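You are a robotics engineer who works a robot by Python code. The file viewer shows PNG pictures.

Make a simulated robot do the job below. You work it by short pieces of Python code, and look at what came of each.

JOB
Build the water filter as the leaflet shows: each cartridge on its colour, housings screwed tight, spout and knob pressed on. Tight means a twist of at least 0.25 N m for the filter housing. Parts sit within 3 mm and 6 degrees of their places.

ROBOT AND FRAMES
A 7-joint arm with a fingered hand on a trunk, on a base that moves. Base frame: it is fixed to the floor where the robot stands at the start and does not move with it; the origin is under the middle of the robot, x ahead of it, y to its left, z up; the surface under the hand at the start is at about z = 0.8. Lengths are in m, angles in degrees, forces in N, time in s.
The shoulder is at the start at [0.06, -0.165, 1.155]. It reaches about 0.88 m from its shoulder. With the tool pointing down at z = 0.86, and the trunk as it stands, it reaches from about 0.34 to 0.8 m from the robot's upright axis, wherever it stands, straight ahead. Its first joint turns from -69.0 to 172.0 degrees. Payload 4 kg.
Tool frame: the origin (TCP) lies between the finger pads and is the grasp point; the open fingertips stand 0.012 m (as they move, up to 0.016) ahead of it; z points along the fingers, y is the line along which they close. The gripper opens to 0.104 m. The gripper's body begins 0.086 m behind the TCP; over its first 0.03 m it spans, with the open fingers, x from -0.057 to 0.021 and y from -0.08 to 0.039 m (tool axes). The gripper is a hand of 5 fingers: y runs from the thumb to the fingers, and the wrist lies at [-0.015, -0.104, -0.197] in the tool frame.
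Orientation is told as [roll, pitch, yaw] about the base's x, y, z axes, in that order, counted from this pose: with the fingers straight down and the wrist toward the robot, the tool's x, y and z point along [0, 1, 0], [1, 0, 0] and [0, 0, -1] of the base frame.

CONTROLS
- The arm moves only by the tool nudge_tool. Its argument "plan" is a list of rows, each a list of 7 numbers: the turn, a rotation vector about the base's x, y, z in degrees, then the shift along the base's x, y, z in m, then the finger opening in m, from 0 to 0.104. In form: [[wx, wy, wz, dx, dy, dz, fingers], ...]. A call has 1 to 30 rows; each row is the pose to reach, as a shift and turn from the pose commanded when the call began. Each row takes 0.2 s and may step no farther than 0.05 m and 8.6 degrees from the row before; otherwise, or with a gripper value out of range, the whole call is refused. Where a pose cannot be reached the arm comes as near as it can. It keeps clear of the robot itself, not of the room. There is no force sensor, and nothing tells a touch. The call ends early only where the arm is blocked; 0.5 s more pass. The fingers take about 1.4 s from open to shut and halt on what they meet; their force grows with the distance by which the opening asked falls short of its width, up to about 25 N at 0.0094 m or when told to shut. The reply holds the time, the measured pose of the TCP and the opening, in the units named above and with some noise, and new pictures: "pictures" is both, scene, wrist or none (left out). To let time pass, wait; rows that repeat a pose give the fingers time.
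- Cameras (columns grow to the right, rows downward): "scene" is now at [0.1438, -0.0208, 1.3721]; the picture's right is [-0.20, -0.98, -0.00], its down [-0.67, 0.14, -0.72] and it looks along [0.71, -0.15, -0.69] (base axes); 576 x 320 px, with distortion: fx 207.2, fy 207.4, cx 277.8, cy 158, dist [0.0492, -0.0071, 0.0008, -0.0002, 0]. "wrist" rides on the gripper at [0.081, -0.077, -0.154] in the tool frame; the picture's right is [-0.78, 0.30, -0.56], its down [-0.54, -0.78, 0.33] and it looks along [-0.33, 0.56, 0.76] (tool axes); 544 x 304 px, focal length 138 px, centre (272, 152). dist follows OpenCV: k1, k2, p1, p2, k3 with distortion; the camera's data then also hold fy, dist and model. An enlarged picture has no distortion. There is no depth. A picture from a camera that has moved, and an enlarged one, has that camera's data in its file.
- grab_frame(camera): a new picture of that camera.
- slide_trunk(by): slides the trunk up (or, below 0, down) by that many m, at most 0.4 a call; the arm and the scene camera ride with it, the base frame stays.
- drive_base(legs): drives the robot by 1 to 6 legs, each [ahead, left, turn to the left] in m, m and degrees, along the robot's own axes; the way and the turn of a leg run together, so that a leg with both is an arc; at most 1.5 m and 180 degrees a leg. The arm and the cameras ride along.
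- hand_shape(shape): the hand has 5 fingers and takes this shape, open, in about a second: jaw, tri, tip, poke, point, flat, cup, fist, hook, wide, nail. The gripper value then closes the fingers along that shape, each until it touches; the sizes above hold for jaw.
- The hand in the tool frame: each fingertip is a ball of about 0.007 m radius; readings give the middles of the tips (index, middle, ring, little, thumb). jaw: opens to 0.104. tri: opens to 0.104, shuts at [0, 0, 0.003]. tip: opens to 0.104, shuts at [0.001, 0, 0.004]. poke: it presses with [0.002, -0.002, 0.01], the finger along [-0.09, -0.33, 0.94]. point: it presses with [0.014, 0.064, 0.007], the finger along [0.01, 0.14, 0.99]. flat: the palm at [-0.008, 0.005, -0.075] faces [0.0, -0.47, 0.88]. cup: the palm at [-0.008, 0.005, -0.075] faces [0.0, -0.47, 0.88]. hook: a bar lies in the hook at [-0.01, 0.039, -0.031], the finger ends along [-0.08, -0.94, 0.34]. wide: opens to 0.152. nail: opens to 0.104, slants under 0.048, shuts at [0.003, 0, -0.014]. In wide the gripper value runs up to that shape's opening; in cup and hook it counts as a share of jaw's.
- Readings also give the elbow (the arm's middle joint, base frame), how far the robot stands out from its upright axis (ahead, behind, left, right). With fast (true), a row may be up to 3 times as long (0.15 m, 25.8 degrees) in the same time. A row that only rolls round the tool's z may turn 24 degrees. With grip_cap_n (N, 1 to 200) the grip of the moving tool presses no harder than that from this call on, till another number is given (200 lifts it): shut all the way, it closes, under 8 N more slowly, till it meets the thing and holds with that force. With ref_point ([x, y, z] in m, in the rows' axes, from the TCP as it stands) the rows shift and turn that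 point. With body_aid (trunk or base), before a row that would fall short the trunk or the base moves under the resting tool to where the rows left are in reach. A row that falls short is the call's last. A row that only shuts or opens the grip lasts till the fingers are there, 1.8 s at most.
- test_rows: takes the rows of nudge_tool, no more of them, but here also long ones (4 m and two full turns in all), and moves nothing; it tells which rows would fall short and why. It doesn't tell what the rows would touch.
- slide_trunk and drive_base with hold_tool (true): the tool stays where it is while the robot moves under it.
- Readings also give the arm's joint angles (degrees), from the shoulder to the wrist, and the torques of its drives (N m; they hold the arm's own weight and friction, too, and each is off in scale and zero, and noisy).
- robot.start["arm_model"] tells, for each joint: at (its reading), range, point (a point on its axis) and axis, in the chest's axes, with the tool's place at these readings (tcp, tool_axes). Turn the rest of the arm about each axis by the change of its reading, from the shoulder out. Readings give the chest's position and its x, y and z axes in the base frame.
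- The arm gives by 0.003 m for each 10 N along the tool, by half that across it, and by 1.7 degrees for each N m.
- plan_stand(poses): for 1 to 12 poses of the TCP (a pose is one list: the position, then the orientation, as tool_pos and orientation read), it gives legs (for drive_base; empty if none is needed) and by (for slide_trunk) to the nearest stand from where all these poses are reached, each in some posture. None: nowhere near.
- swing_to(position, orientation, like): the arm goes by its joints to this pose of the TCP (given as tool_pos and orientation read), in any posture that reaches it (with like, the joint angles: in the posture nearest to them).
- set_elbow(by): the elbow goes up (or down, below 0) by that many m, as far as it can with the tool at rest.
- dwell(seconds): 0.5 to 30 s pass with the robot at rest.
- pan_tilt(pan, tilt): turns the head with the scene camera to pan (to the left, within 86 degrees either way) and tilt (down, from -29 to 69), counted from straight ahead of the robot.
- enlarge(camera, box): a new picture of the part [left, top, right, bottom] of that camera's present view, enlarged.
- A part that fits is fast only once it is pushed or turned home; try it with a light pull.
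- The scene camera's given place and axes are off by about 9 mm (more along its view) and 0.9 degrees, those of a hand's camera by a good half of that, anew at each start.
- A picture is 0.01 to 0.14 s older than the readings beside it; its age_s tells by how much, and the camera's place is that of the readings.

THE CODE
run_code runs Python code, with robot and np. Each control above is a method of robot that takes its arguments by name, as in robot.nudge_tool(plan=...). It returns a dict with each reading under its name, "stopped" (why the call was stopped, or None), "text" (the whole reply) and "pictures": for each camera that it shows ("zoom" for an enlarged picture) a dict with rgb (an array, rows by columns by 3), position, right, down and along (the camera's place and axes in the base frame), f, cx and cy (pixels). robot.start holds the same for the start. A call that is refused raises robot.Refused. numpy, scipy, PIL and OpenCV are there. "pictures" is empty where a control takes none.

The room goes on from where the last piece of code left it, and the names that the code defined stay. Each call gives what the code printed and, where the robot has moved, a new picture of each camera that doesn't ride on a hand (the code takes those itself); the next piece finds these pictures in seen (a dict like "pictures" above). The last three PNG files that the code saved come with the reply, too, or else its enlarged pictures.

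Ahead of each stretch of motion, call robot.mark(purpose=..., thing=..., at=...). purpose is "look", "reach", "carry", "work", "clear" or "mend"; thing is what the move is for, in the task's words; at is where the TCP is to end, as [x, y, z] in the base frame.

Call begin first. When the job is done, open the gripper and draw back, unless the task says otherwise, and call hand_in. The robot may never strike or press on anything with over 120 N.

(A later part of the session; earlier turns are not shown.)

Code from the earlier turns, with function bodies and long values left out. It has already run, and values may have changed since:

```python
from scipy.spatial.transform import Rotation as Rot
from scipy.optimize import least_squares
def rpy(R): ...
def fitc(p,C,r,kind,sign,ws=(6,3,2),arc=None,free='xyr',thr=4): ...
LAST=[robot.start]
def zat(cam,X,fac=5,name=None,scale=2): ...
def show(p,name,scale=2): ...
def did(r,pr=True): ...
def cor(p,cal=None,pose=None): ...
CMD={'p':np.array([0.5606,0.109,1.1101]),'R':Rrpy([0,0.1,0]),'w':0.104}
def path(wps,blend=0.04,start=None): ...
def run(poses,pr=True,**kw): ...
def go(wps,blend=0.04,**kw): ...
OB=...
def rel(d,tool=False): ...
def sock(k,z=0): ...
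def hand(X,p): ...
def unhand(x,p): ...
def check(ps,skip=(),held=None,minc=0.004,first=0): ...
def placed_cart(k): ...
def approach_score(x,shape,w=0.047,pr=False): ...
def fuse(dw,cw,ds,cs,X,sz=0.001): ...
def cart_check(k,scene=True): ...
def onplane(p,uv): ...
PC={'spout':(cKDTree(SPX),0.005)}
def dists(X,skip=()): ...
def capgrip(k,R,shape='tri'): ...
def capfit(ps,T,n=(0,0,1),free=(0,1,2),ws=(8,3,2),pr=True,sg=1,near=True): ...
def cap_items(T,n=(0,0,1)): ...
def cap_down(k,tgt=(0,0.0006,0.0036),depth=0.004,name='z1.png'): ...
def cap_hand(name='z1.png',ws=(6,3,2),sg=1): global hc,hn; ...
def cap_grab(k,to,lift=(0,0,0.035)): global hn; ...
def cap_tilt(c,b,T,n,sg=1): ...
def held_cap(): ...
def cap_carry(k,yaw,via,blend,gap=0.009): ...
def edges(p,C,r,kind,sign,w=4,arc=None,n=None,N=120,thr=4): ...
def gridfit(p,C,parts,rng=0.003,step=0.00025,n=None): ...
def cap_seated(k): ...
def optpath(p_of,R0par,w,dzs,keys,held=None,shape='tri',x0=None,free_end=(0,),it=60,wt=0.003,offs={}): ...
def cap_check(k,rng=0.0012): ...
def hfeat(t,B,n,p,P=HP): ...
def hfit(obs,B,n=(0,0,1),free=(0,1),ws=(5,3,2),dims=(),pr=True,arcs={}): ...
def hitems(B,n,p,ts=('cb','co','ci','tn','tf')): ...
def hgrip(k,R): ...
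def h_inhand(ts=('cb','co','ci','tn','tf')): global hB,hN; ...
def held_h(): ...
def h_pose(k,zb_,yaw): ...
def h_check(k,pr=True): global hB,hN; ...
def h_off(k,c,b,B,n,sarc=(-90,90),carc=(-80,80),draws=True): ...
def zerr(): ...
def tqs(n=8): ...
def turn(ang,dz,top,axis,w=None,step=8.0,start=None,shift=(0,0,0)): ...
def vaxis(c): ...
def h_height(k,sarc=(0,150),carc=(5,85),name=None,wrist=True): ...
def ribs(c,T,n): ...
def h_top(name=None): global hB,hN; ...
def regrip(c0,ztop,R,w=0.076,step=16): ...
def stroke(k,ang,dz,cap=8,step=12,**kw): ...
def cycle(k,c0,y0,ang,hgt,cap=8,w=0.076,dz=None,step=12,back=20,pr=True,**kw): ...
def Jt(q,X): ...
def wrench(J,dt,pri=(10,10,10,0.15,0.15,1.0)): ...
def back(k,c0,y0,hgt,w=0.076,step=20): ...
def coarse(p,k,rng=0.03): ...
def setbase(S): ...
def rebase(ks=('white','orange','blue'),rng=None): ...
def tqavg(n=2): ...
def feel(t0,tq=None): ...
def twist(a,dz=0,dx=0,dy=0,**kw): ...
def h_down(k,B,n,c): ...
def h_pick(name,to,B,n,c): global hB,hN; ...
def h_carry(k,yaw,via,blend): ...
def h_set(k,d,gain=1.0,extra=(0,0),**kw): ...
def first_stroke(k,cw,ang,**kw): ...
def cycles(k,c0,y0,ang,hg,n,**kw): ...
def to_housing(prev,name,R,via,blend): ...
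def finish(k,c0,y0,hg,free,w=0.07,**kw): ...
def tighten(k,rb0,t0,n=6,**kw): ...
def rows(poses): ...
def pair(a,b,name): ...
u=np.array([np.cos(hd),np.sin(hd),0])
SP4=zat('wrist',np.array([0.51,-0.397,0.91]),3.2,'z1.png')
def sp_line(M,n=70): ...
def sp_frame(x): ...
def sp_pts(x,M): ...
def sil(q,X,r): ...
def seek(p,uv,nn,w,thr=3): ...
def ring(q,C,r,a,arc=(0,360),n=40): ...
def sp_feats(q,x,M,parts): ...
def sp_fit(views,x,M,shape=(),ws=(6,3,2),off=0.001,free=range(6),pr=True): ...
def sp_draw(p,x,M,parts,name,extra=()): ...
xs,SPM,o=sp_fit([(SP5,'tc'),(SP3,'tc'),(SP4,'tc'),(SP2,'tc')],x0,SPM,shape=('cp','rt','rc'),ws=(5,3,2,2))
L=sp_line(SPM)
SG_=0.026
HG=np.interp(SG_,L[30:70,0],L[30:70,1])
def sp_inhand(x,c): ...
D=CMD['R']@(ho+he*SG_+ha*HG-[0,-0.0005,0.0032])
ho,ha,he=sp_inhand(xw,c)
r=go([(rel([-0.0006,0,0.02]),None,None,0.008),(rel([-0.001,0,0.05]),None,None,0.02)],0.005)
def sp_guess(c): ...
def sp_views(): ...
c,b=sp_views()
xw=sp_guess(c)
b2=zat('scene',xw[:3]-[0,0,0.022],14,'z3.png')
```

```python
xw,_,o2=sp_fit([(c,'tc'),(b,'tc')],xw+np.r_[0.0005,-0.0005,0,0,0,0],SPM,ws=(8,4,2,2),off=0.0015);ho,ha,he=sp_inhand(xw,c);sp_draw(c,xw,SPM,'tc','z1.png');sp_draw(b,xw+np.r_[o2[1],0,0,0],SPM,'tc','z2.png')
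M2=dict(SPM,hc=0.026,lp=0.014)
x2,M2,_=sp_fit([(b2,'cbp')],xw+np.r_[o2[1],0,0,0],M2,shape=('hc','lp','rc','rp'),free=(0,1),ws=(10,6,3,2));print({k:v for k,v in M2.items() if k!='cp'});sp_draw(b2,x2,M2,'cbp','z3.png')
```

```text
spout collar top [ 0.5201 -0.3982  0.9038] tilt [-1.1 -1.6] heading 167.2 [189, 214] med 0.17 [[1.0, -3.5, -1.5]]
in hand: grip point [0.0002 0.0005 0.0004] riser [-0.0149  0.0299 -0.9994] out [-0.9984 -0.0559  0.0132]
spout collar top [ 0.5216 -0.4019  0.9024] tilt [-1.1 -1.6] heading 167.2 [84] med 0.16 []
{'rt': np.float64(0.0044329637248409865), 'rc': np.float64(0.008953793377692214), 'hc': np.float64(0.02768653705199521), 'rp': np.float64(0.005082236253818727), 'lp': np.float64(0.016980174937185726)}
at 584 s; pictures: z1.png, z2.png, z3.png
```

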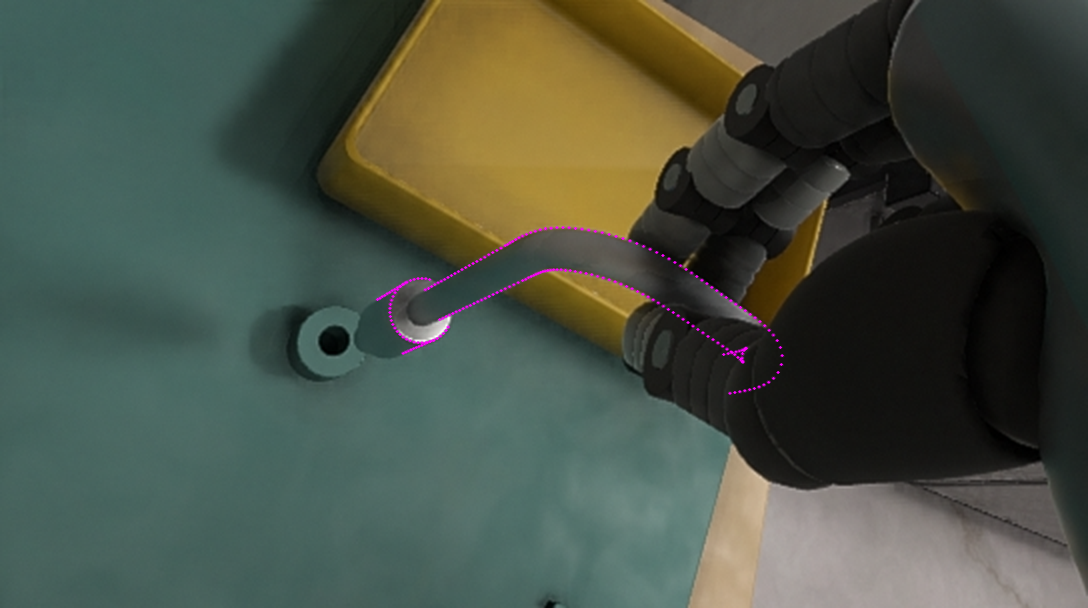

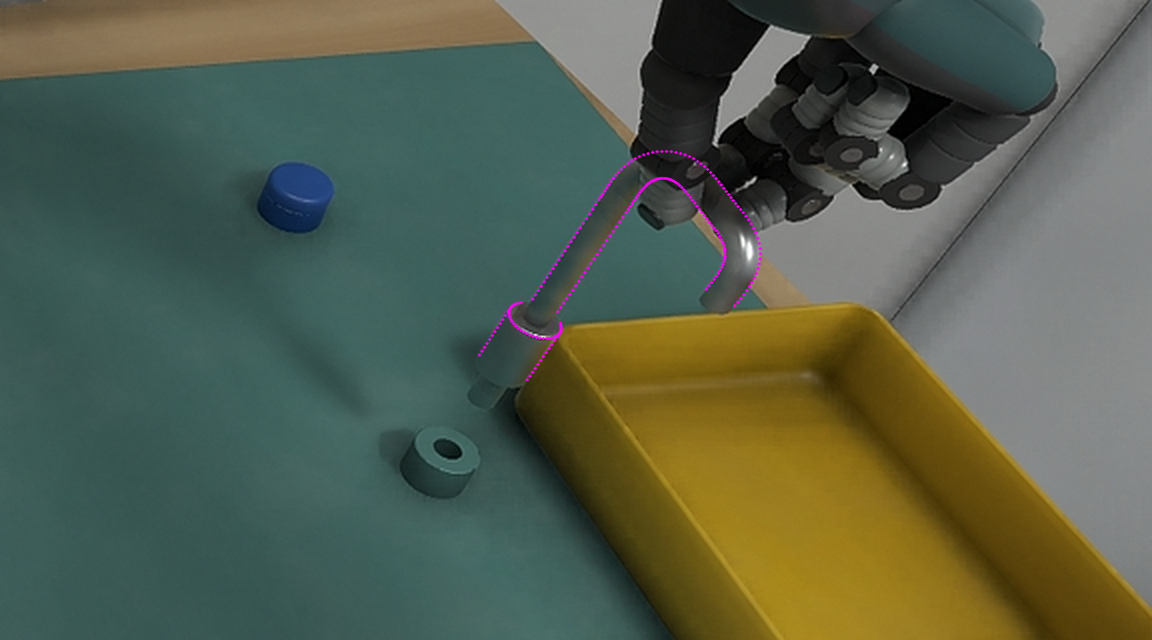

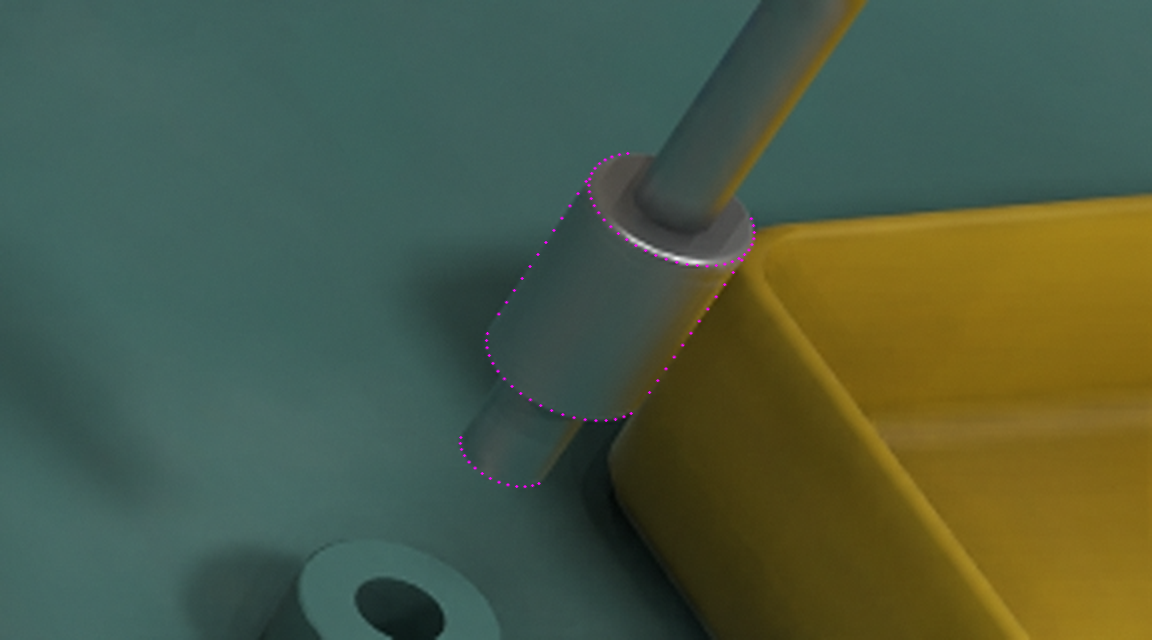

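```python
SPM.update(rc=0.00895,hc=0.0277,rp=0.005,lp=0.0163);LT=SPM['hc']+SPM['lp']
v=sock('blue')-sock('black');HEAD=np.degrees(np.arctan2(v[1],v[0]));print(HEAD)
def held_sp():
    L=sp_line(SPM)[::3];X=ho+L[:,:1]*he+L[:,1:]*ha;return np.vstack([np.c_[X,np.full(len(X),0.0045)],[np.r_[ho-ha*z,0.009] for z in (0.003,0.01,0.02)],[np.r_[ho-ha*z,0.005] for z in (0.032,0.039)]])
def sp_R(head=HEAD):
    a=np.array([0,0,1.]);e=np.array([np.cos(np.radians(head)),np.sin(np.radians(head)),0]);return np.c_[e,np.cross(a,e),a]@np.c_[he,np.cross(ha,he),ha].T
SKC=np.array([0.5592,0.0976,0.856]);R=sp_R();p=SKC+[0,0,0.009]-R@(ho-ha*LT)+[-0.0005,-0.0005,0];print(rpy(R),p)
ps=path([(rel([0.003,0.04,0.03]),None,None,0.035),(p+[-0.002,-0.02,0.025],R,None,0.04),(p+[0,0,0.006],None,None,0.012),(p,None,None,0.004)],[0.02,0.02,0.003]);check(ps,held=held_sp())
r=run(ps);print(r['fingertips'])
def skfit(p):
    fo=fitc(p,SKC,0.0107,'any',1,ws=(8,),arc=(-100,100),free='xy');C=SKC if fo is None else fo['C'];return C
c,b=sp_views();c2=zat('wrist',SKC+[0,0,0.015],10,'z1.png');b2=zat('scene',SKC+[0,0,0.02],13,'z2.png');sp_draw(b,sp_guess(c),SPM,'tcbp','z3.png')
```

```text
172.74447163622136
[ -0.8531  -1.7148 -94.0505] [0.5327 0.1009 1.0004]
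18 rows: every row is in reach | [('spoutsock', (0.0093, 17)), ('base', (0.025, 17)), ('h_blue', (0.0304, 17)), ('holder', (0.0385, 0))]
t 589.0 pos [0.5339, 0.103, 1.0004] ori [-0.6, -1.5, -94.2] w 0.0023 err mm [ 1.2  2.1 -0. ] deg [ 0.2 -0.3 -0.1] 
  q [114.1, 11.7, -120.3, 94.1, -75.1, 103.0, -14.2] tq [20.0, -0.49, 7.04, -2.21, -0.16, 0.72, 0.23] chz 1.1941
[[0.0086, 0.0094, 0.0037], [-0.0099, 0.0076, 0.0041], [-0.0246, -0.0042, -0.066], [-0.0372, -0.0055, -0.0703], [-0.0009, -0.0076, 0.003]]
at 589 s; pictures: scene, z1.png, z2.png, z3.png
```

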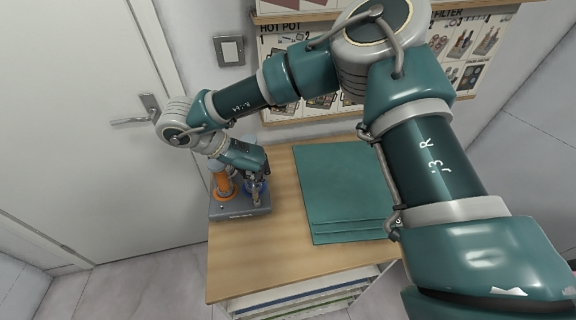

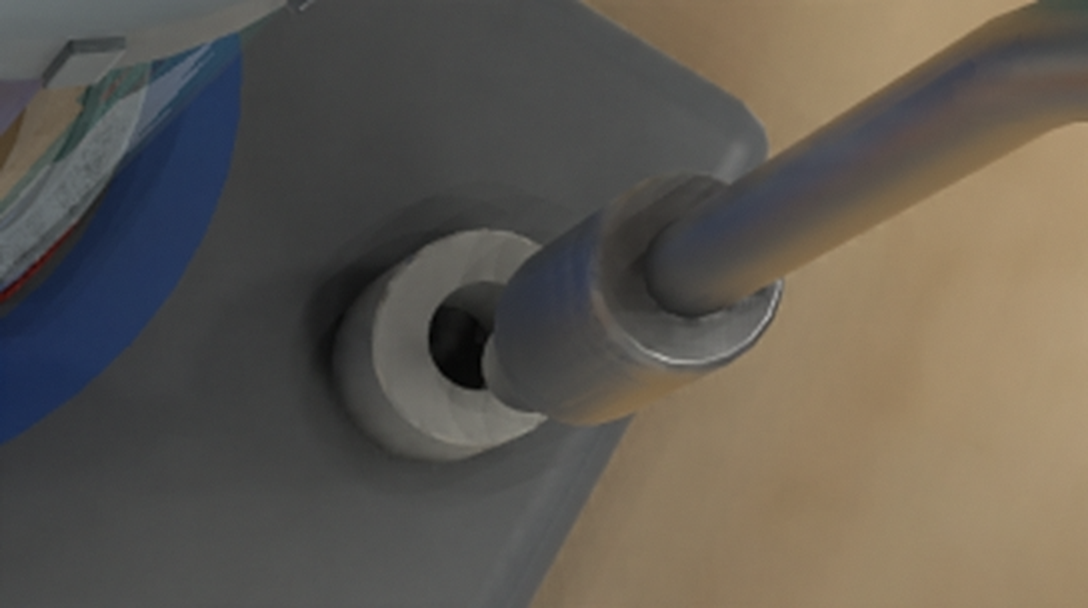

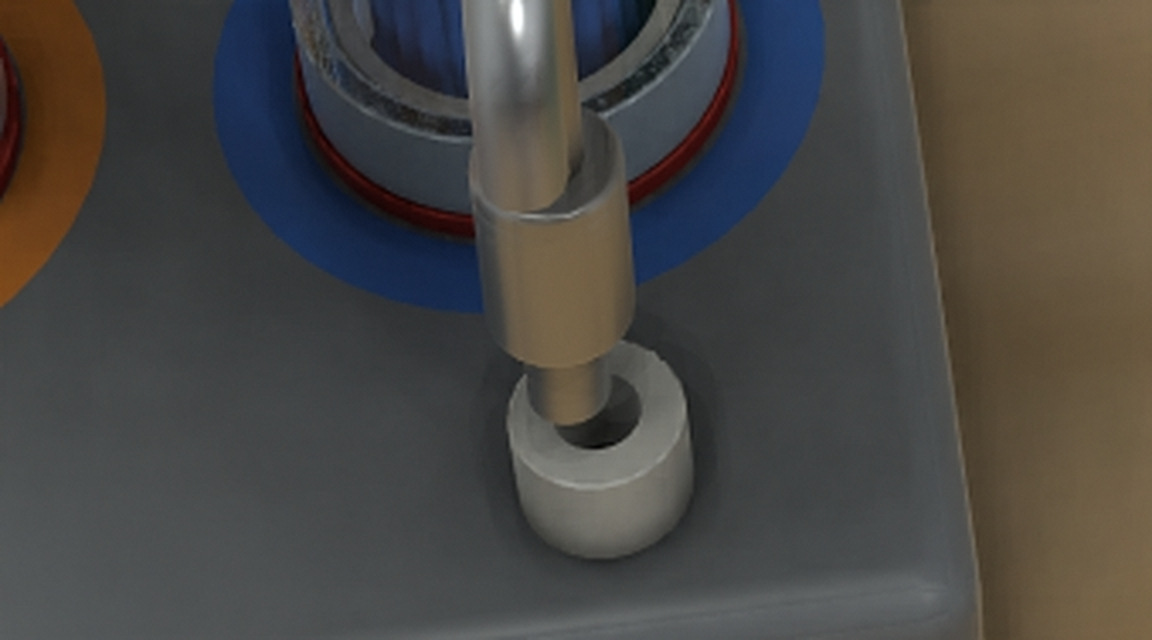

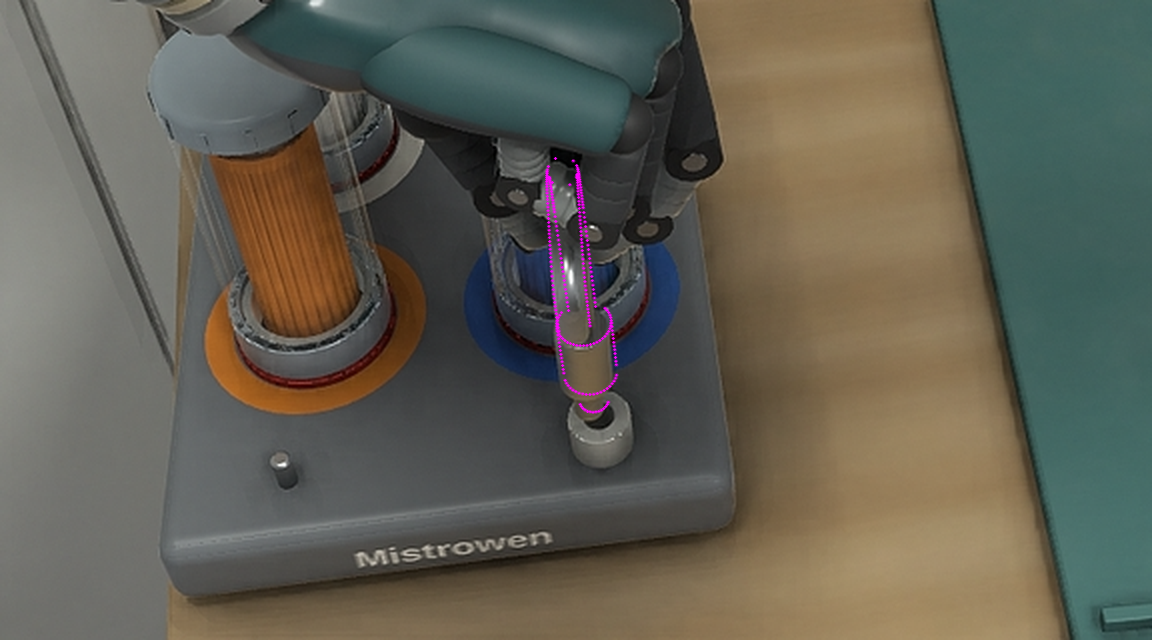

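```python
def rings_fit(p,C,parts,ws=(8,3,2),n=(0,0,1.)):
    """parts: (dz,r,arc); shift across the line of sight"""
    q=cor(p);C=np.array(C,float);v=C-q['position'];v/=np.linalg.norm(v);e1=np.cross(v,[0,0,1.]);e1/=np.linalg.norm(e1);e2=np.cross(v,e1);n=np.array(n);d=np.zeros(2)
    F=lambda d:[np.vstack(z) for z in zip(*[ring(q,C+e1*d[0]+e2*d[1]+n*dz,r,n,arc,max(8,int((arc[1]-arc[0])/5))) for dz,r,arc in parts])]
    for w in ws:
        E,ok=seek(p,*F(d),w)
        def f(d_): uv,nn=F(d_);return ((E-uv)*nn).sum(1)[ok]
        s=least_squares(f,d,loss='cauchy',f_scale=0.5,x_scale=0.001);d=s.x
    return e1*d[0]+e2*d[1],np.median(np.abs(s.fun)).round(2)
def sp_rel(views,x,ws=(10,5,3,2),free=range(6),prior=None):
    x=np.array(x,float);free=list(free);x0=x.copy();qs=[cor(v[0]) for v in views];sc=np.array([1e-3]*3+[0.01]*3)
    for w in ws:
        Es=[seek(p,*sp_feats(q,x+np.r_[o,0,0,0],SPM,pt),w*k_) for (p,pt,o,k_),q in zip(views,qs)]
        def f(v_):
            y=x.copy();y[free]=v_;R_=[]
            for (p,pt,o,k_),q,(E,ok) in zip(views,qs,Es):
                uv,nn=sp_feats(q,y+np.r_[o,0,0,0],SPM,pt);R_.append(((E-uv)*nn).sum(1)[ok])
            return np.concatenate(R_)
        s=least_squares(f,x[free],loss='cauchy',f_scale=0.5,x_scale=sc[free]);x[free]=s.x
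    O,a,e=sp_frame(x);d=O-a*LT-SKC
    print('plug end - bore top mm',(d*1e3).round(1),'tilt',np.degrees(x[3:5]).round(1),'heading',round(np.degrees(x[5]),1),[int(e_[1].sum()) for e_ in Es],'med',np.median(np.abs(s.fun)).round(2));return x,d
def sp_check(x=None,ws=(10,5,3,2),inside=False):
    global ho,ha,he
    c,b=sp_views();c2=zat('wrist',SKC+[0,0,0.015],10);b2=zat('scene',SKC+[0,0,0.02],13)
    parts=[(0,0.0107,(-100,100)),(-0.0159,0.0107,(-70,70))]+([] if inside else [(0,0.0055,(-70,70))])
    ow,m1=rings_fit(c2,SKC+[0.0008,0.001,0],parts,ws=(10,4,2));ow=ow+[0.0008,0.001,0];ob,m2=rings_fit(b2,SKC,parts,ws=(5,3,2));print('socket offsets',(ow*1e3).round(1),(ob*1e3).round(1),m1,m2)
    if x is None: x=sp_guess(c)-np.r_[ow,0,0,0]
    pp='' if inside else 'p'
    x,d=sp_rel([(c,'tc',ow,0.5),(c2,'tcb',ow,1),(b2,'cb'+pp,ob,1)],x,ws)
    ho,ha,he=sp_inhand(x+np.r_[ow,0,0,0],c)
    sp_draw(c2,x+np.r_[ow,0,0,0],SPM,'tcbp','z1.png',[(SKC+ow,0.0107),(SKC+ow,0.0055)]);sp_draw(b2,x+np.r_[ob,0,0,0],SPM,'cbp','z2.png',[(SKC+ob,0.0107),(SKC+ob,0.0055)]);sp_draw(c,x+np.r_[ow,0,0,0],SPM,'tcb','z3.png');return x,d
xs,d=sp_check(ws=(14,8,4,2,2))
```

```text
socket offsets [ 0.7  1.6 -0.1] [-0.2  0.  -0.1] 0.47 0.22
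plug end - bore top mm [-3.4  3.1 11.2] tilt [ 1.4 -1.4] heading 171.8 [185, 119, 90] med 0.23
in hand: grip point [ 0.0005 -0.0007 -0.0024] riser [ 0.0141  0.0491 -0.9987] out [-0.9977 -0.0658 -0.0173]
at 589 s; pictures: z1.png, z2.png, z3.png
```

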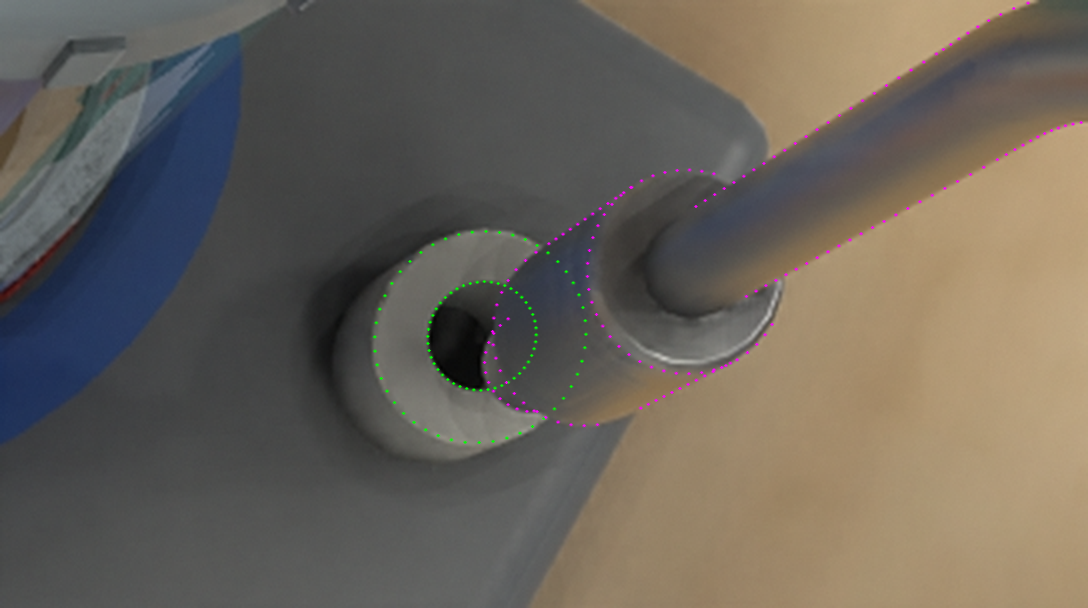

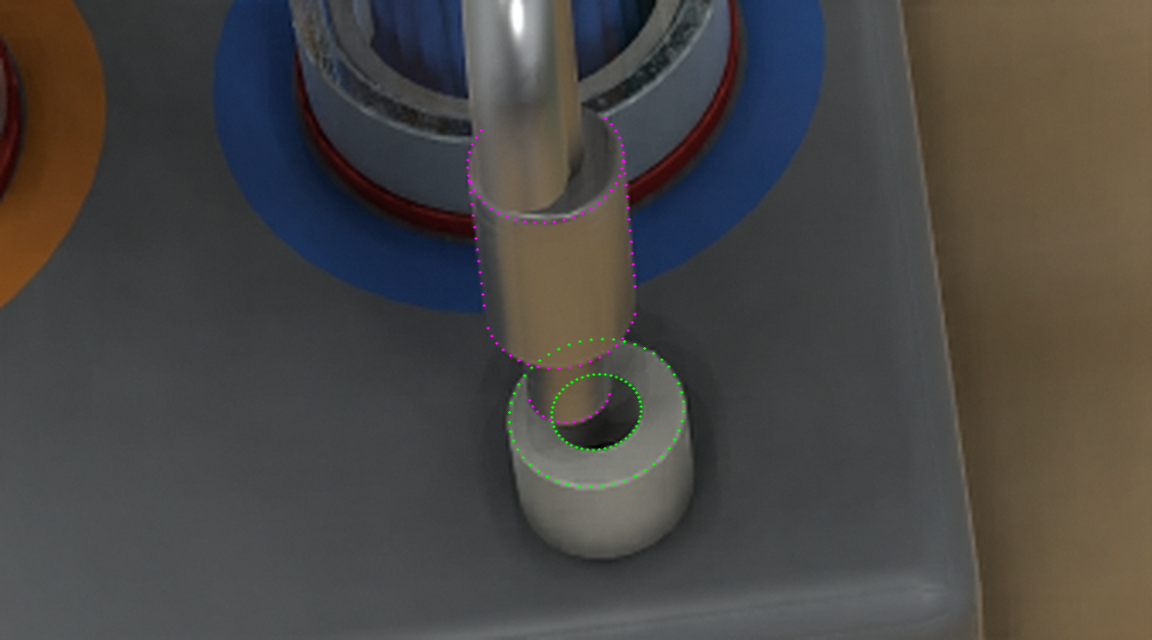

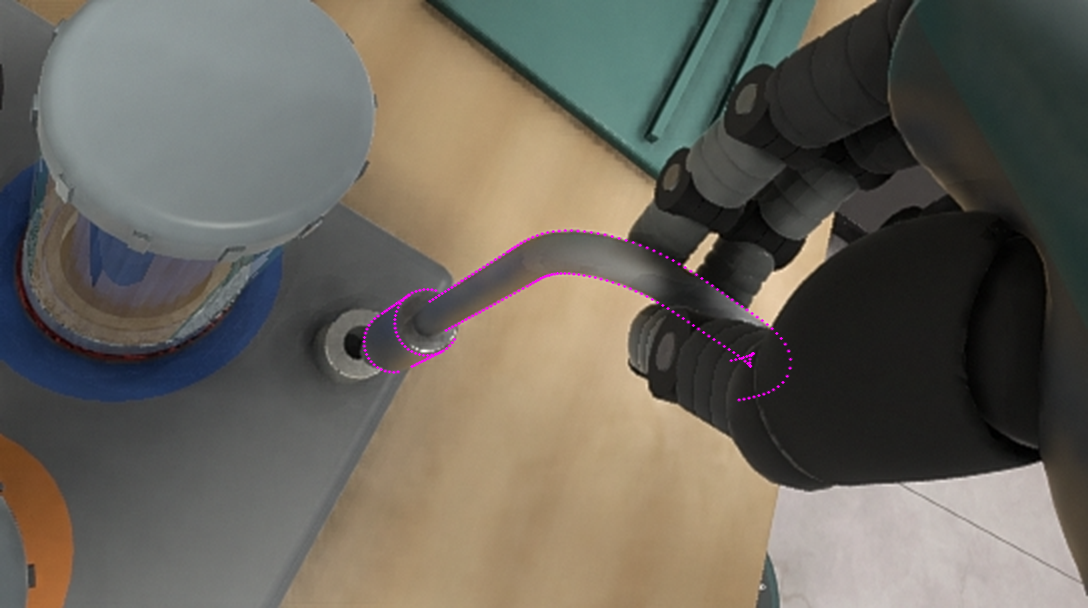

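```python
def sp_move(x,d,gap,gain=1.0,tilt=True,step=0.004,extra=(0,0)):
    O,a,e=sp_frame(x);hp=ho-ha*LT
    R=Rot.from_euler('z',HEAD-np.degrees(x[5]),degrees=True).as_matrix()@Rot.from_rotvec(np.cross(a,[0,0,1.])).as_matrix()@CMD['R'] if tilt else CMD['R']
    p=CMD['p']+CMD['R']@hp-R@hp+[-d[0]*gain+extra[0],-d[1]*gain+extra[1],gap-d[2]];return p,R
p,R=sp_move(xs,d,0.003)
r=go([(p+[0,0,0.003],R,None,0.004),(p,R,None,0.003)],0.001);print(r['fingertips'])
xs,d=sp_check()
```

```text
t 590.1 pos [0.5337, 0.1027, 0.9915] ori [0.8, -2.8, -93.4] w 0.003 err mm [ 0.8  2.  -0.1] deg [ 0.2 -0.2 -0.2] 
  q [113.7, 10.9, -121.1, 95.2, -76.8, 102.3, -12.7] tq [20.13, -1.51, 7.02, -2.75, -0.12, 0.77, 0.24] chz 1.1941
[[0.0083, 0.0078, 0.0025], [-0.007, 0.0072, 0.003], [-0.0246, -0.0042, -0.066], [-0.0372, -0.0055, -0.0703], [-0.0016, -0.0085, 0.0027]]
socket offsets [ 1.   2.4 -0.4] [-0.1  0.1 -0.1] 0.38 0.49
plug end - bore top mm [-3.1 -2.6  3.6] tilt [1.3 2.1] heading 176.0 [186, 133, 88] med 0.24
in hand: grip point [ 0.001  -0.0016 -0.0022] riser [ 0.0346  0.008  -0.9994] out [-0.9993 -0.0122 -0.0347]
at 590 s; pictures: scene, z1.png, z2.png, z3.png
```

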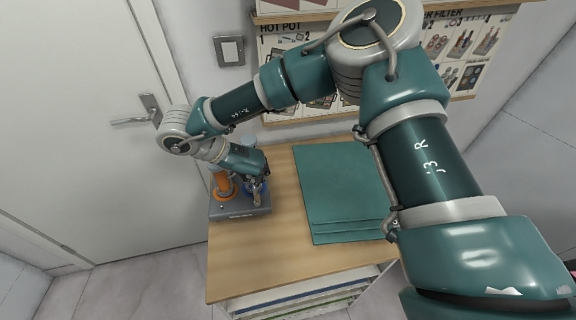

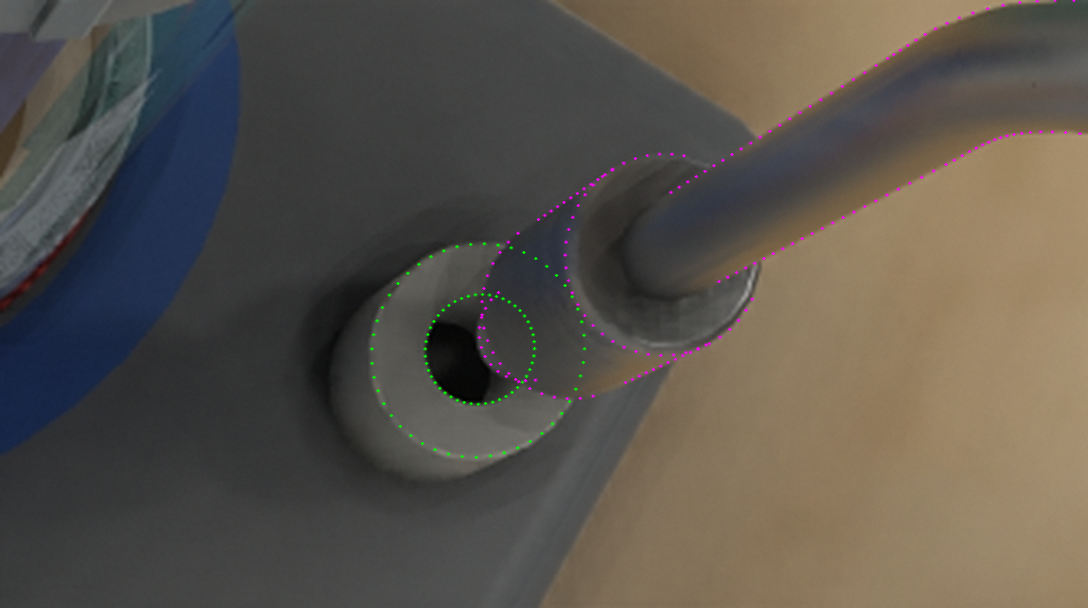

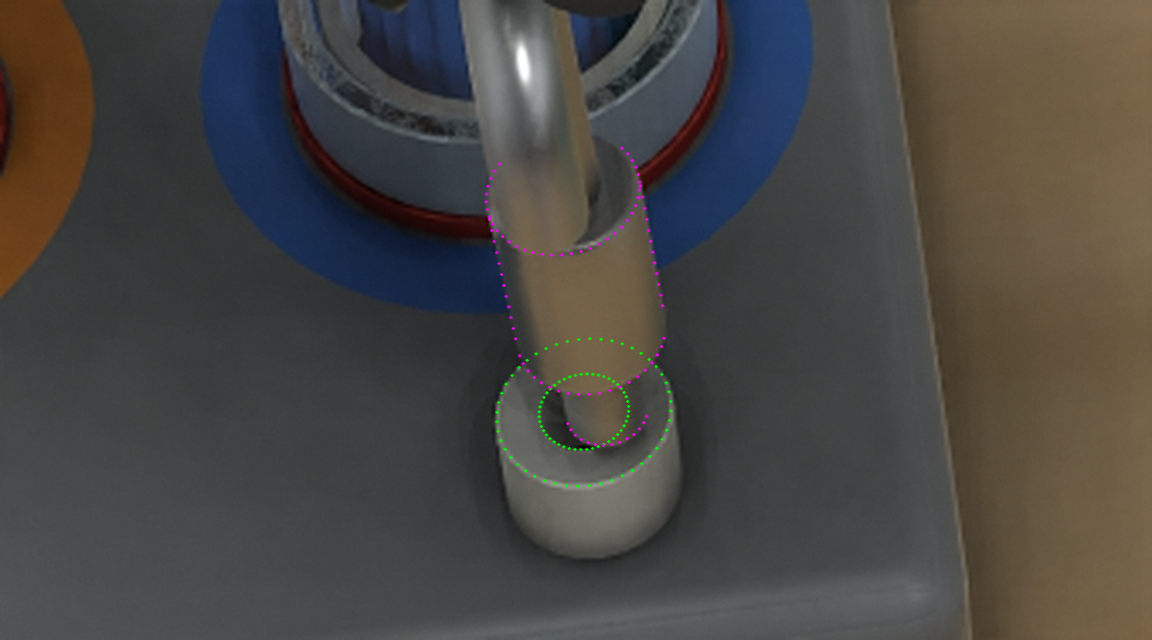

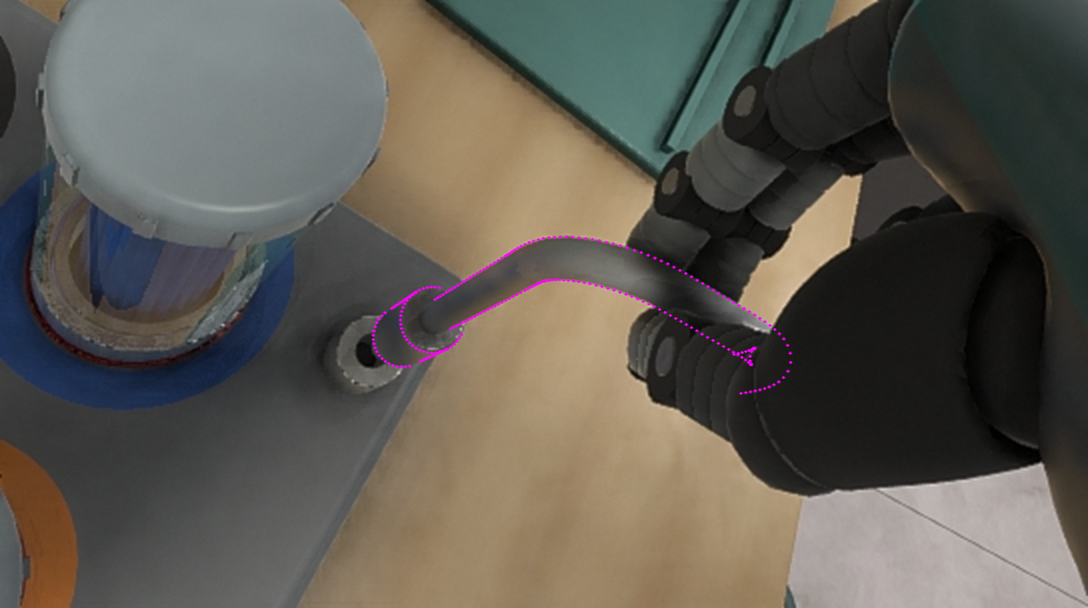

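```python
for i in range(3):
    r=did(robot.dwell(seconds=1.0),False);print(r['time_s'],r['width'],r['fingertips'][:2],r['fingertips'][4]);xs,d=sp_check()
```

```text
591.1 0.0034 [[0.0083, 0.0078, 0.0025], [-0.0084, 0.0068, 0.0027]] [-0.0016, -0.0085, 0.0027]
socket offsets [ 1.   2.3 -0.4] [-0.   0.2 -0. ] 0.41 0.48
plug end - bore top mm [-5.3 -2.3  3.3] tilt [2.2 2. ] heading 176.5 [190, 132, 90] med 0.22
in hand: grip point [ 0.0009 -0.0012 -0.0022] riser [ 0.0496  0.01   -0.9987] out [-0.9988 -0.0026 -0.0496]
592.1 0.0034 [[0.0083, 0.0078, 0.0025], [-0.0084, 0.0068, 0.0027]] [-0.0016, -0.0085, 0.0027]
socket offsets [ 1.   2.3 -0.4] [-0.   0.2 -0. ] 0.42 0.5
plug end - bore top mm [-5.3 -2.3  3.3] tilt [2.2 1.9] heading 176.4 [190, 133, 88] med 0.23
in hand: grip point [ 0.001  -0.0012 -0.0023] riser [ 0.05    0.0105 -0.9987] out [-0.9987 -0.0055 -0.0501]
593.1 0.0034 [[0.0083, 0.0078, 0.0025], [-0.0084, 0.0068, 0.0027]] [0.0002, -0.0089, 0.0026]
socket offsets [ 1.   2.4 -0.4] [-0.1  0.2 -0. ] 0.43 0.44
plug end - bore top mm [-5.6 -3.9  3.4] tilt [2.5 2.2] heading 174.2 [192, 126, 82] med 0.21
in hand: grip point [ 0.0014 -0.0012 -0.0024] riser [ 0.0542  0.0056 -0.9985] out [-0.9976 -0.0428 -0.0544]
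at 593 s; pictures: scene, z1.png, z2.png, z3.png
```

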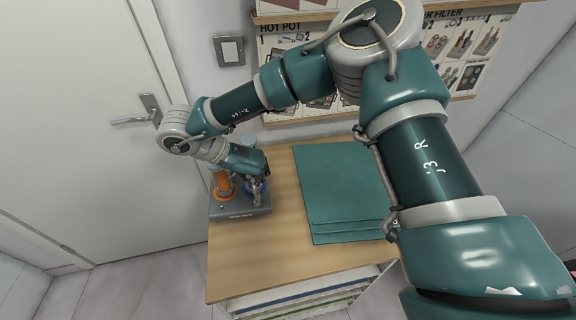

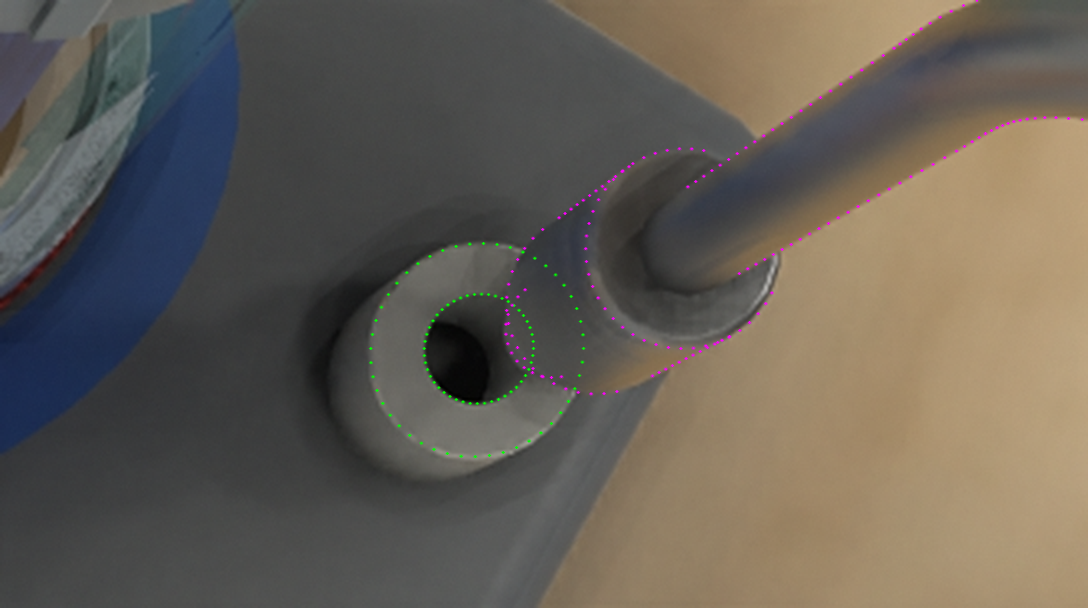

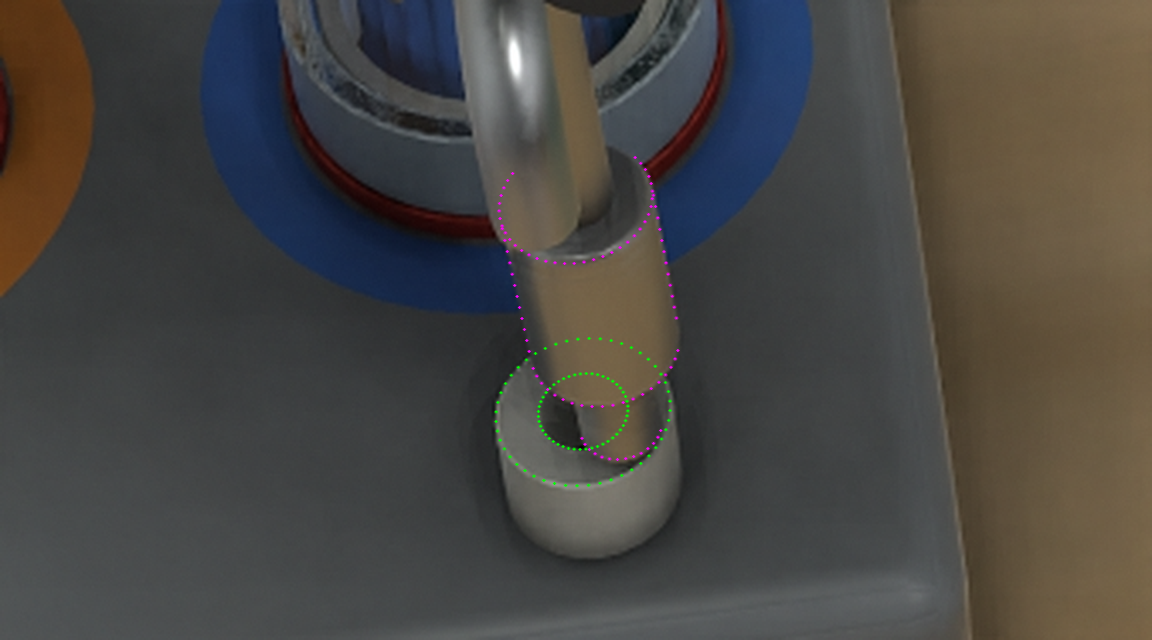

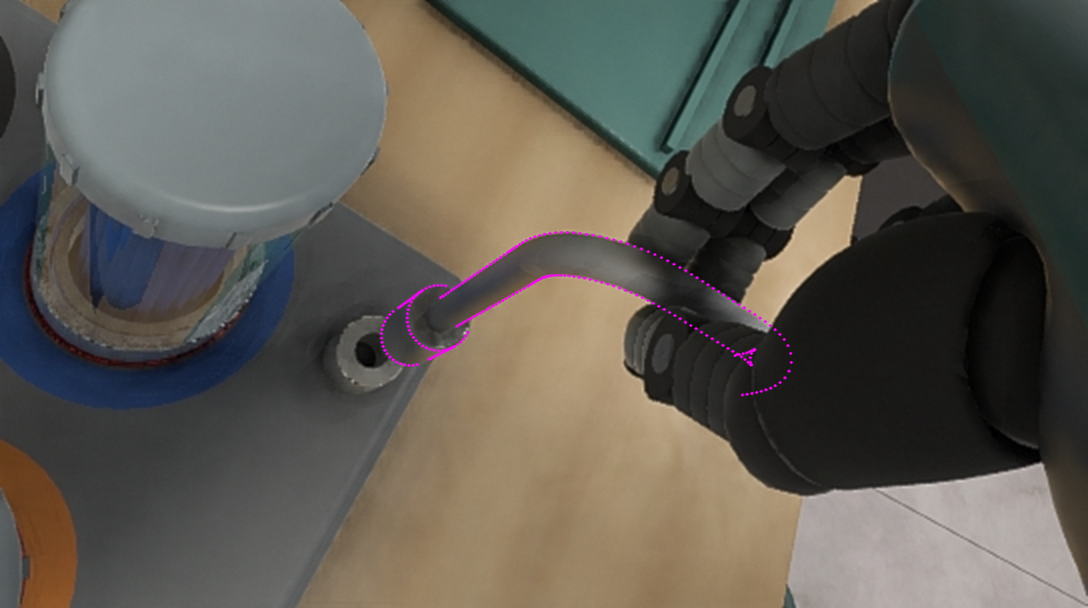

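```python
p,R=sp_move(xs,d,0.0013,tilt=False)
r=go([(p,R,None,0.004)]);print(r['width'],r['fingertips'][:2],r['fingertips'][4]);xs,d=sp_check()
```

```text
t 593.7 pos [0.5407, 0.1061, 0.9898] ori [0.7, -2.8, -93.5] w 0.0034 err mm [2.3 1.5 0.4] deg [ 0.2 -0.1 -0.3] 
  q [113.6, 9.6, -122.0, 93.2, -76.4, 101.7, -13.8] tq [19.98, -1.04, 6.8, -2.22, -0.2, 0.67, 0.25] chz 1.1937
0.0034 [[0.0083, 0.0078, 0.0025], [-0.0084, 0.0068, 0.0027]] [0.0002, -0.0089, 0.0026]
socket offsets [ 1.   2.9 -0.6] [-0.1  0.1 -0.1] 0.81 0.22
plug end - bore top mm [ 0.9 -0.   1.2] tilt [2.5 2.2] heading 174.0 [191, 154, 83] med 0.24
in hand: grip point [ 0.0012 -0.001  -0.0019] riser [ 0.0538  0.0081 -0.9985] out [-0.9975 -0.0457 -0.0541]
at 594 s; pictures: scene, z1.png, z2.png, z3.png
```

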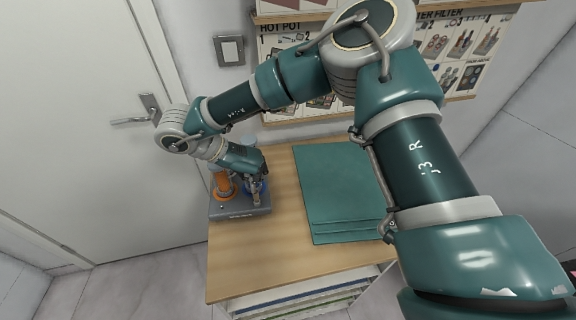

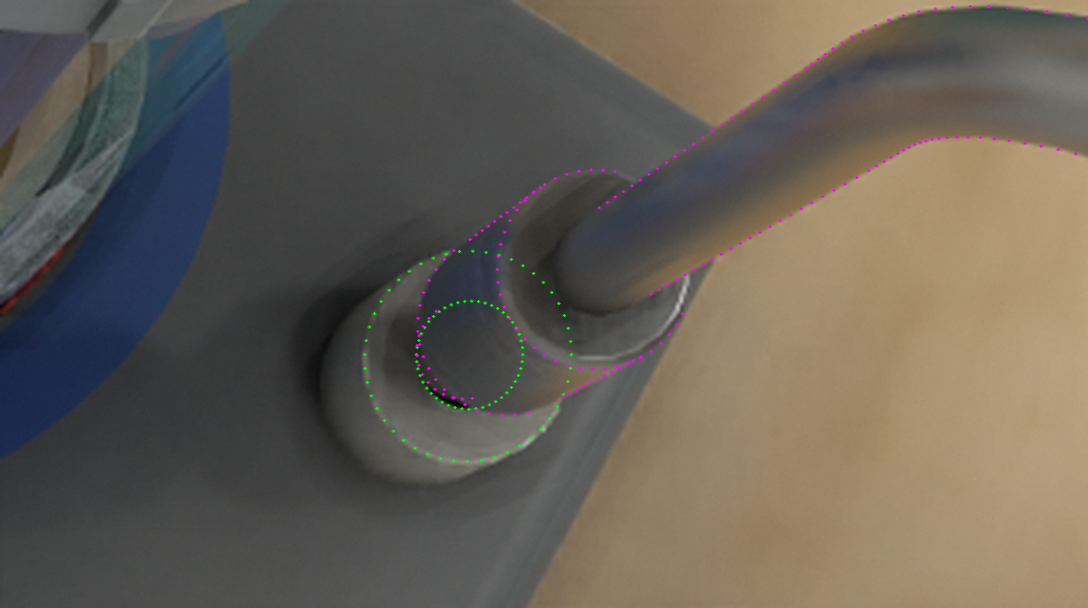

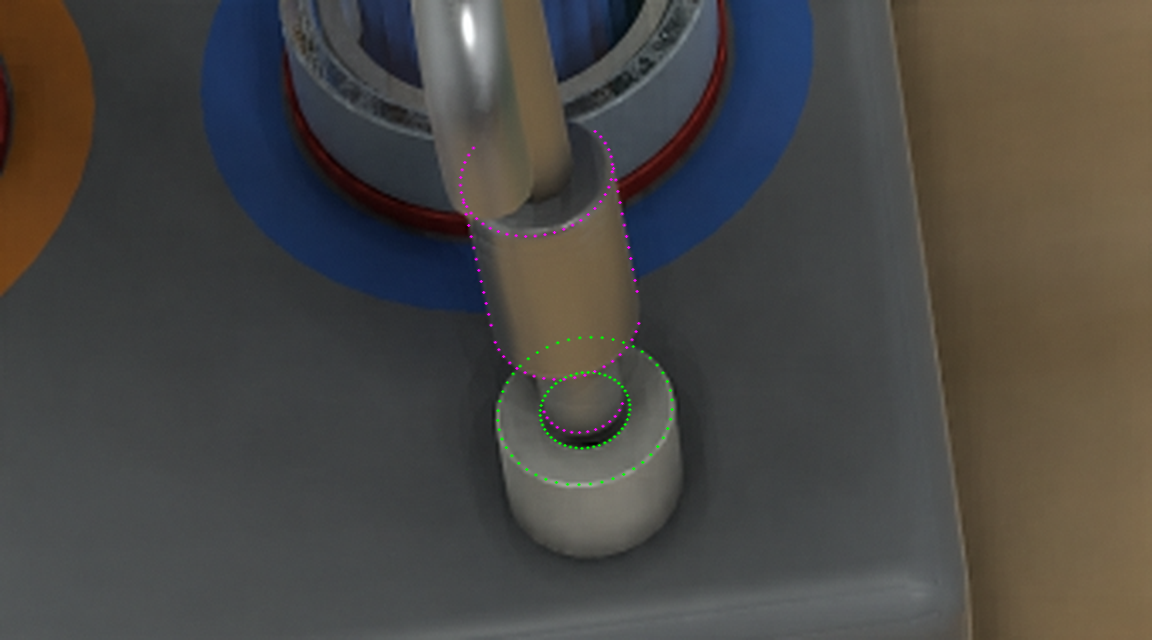

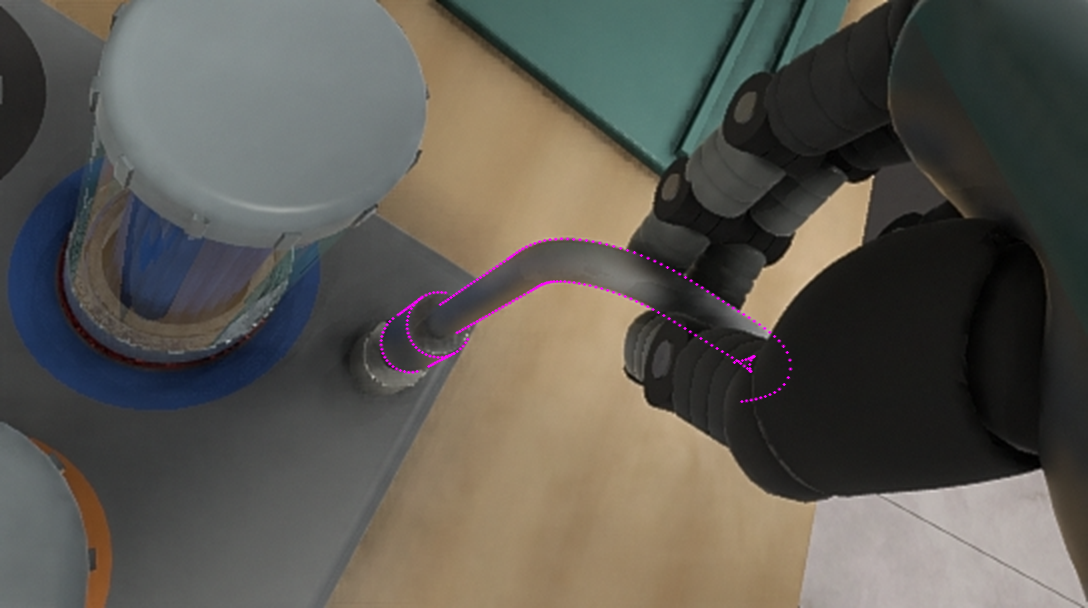

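```python
r=run([(rel([-0.001,-0.0002,-0.0005]),CMD['R'],0.0),(rel([-0.0011,-0.0002,-0.0033]),CMD['R'],0.0)]);print(r['width'],r['fingertips'][:2],r['fingertips'][4]);xs,d=sp_check(inside=True)
```

```text
t 594.7 pos [0.5385, 0.1069, 0.9869] ori [0.7, -2.9, -93.3] w 0.0039 err mm [1.2 2.5 0.8] deg [ 0.1 -0.1 -0.1] 
  q [113.4, 9.7, -122.0, 93.6, -76.6, 101.5, -13.4] tq [20.39, -0.64, 6.9, -2.33, -0.16, 0.67, 0.17] chz 1.1937
0.0039 [[0.0088, 0.0094, 0.0024], [-0.0084, 0.0068, 0.0027]] [0.0002, -0.0089, 0.0026]
socket offsets [ 2.   2.4 -0.7] [-0.   0.3 -0. ] 0.52 0.57
plug end - bore top mm [ 0.4 -0.6 -1.2] tilt [2.4 1.9] heading 173.5 [191, 137, 66] med 0.27
in hand: grip point [ 0.0019 -0.0013 -0.0031] riser [ 0.0534  0.0102 -0.9985] out [-0.9972 -0.0528 -0.0539]
at 595 s; pictures: scene, z1.png, z2.png, z3.png
```

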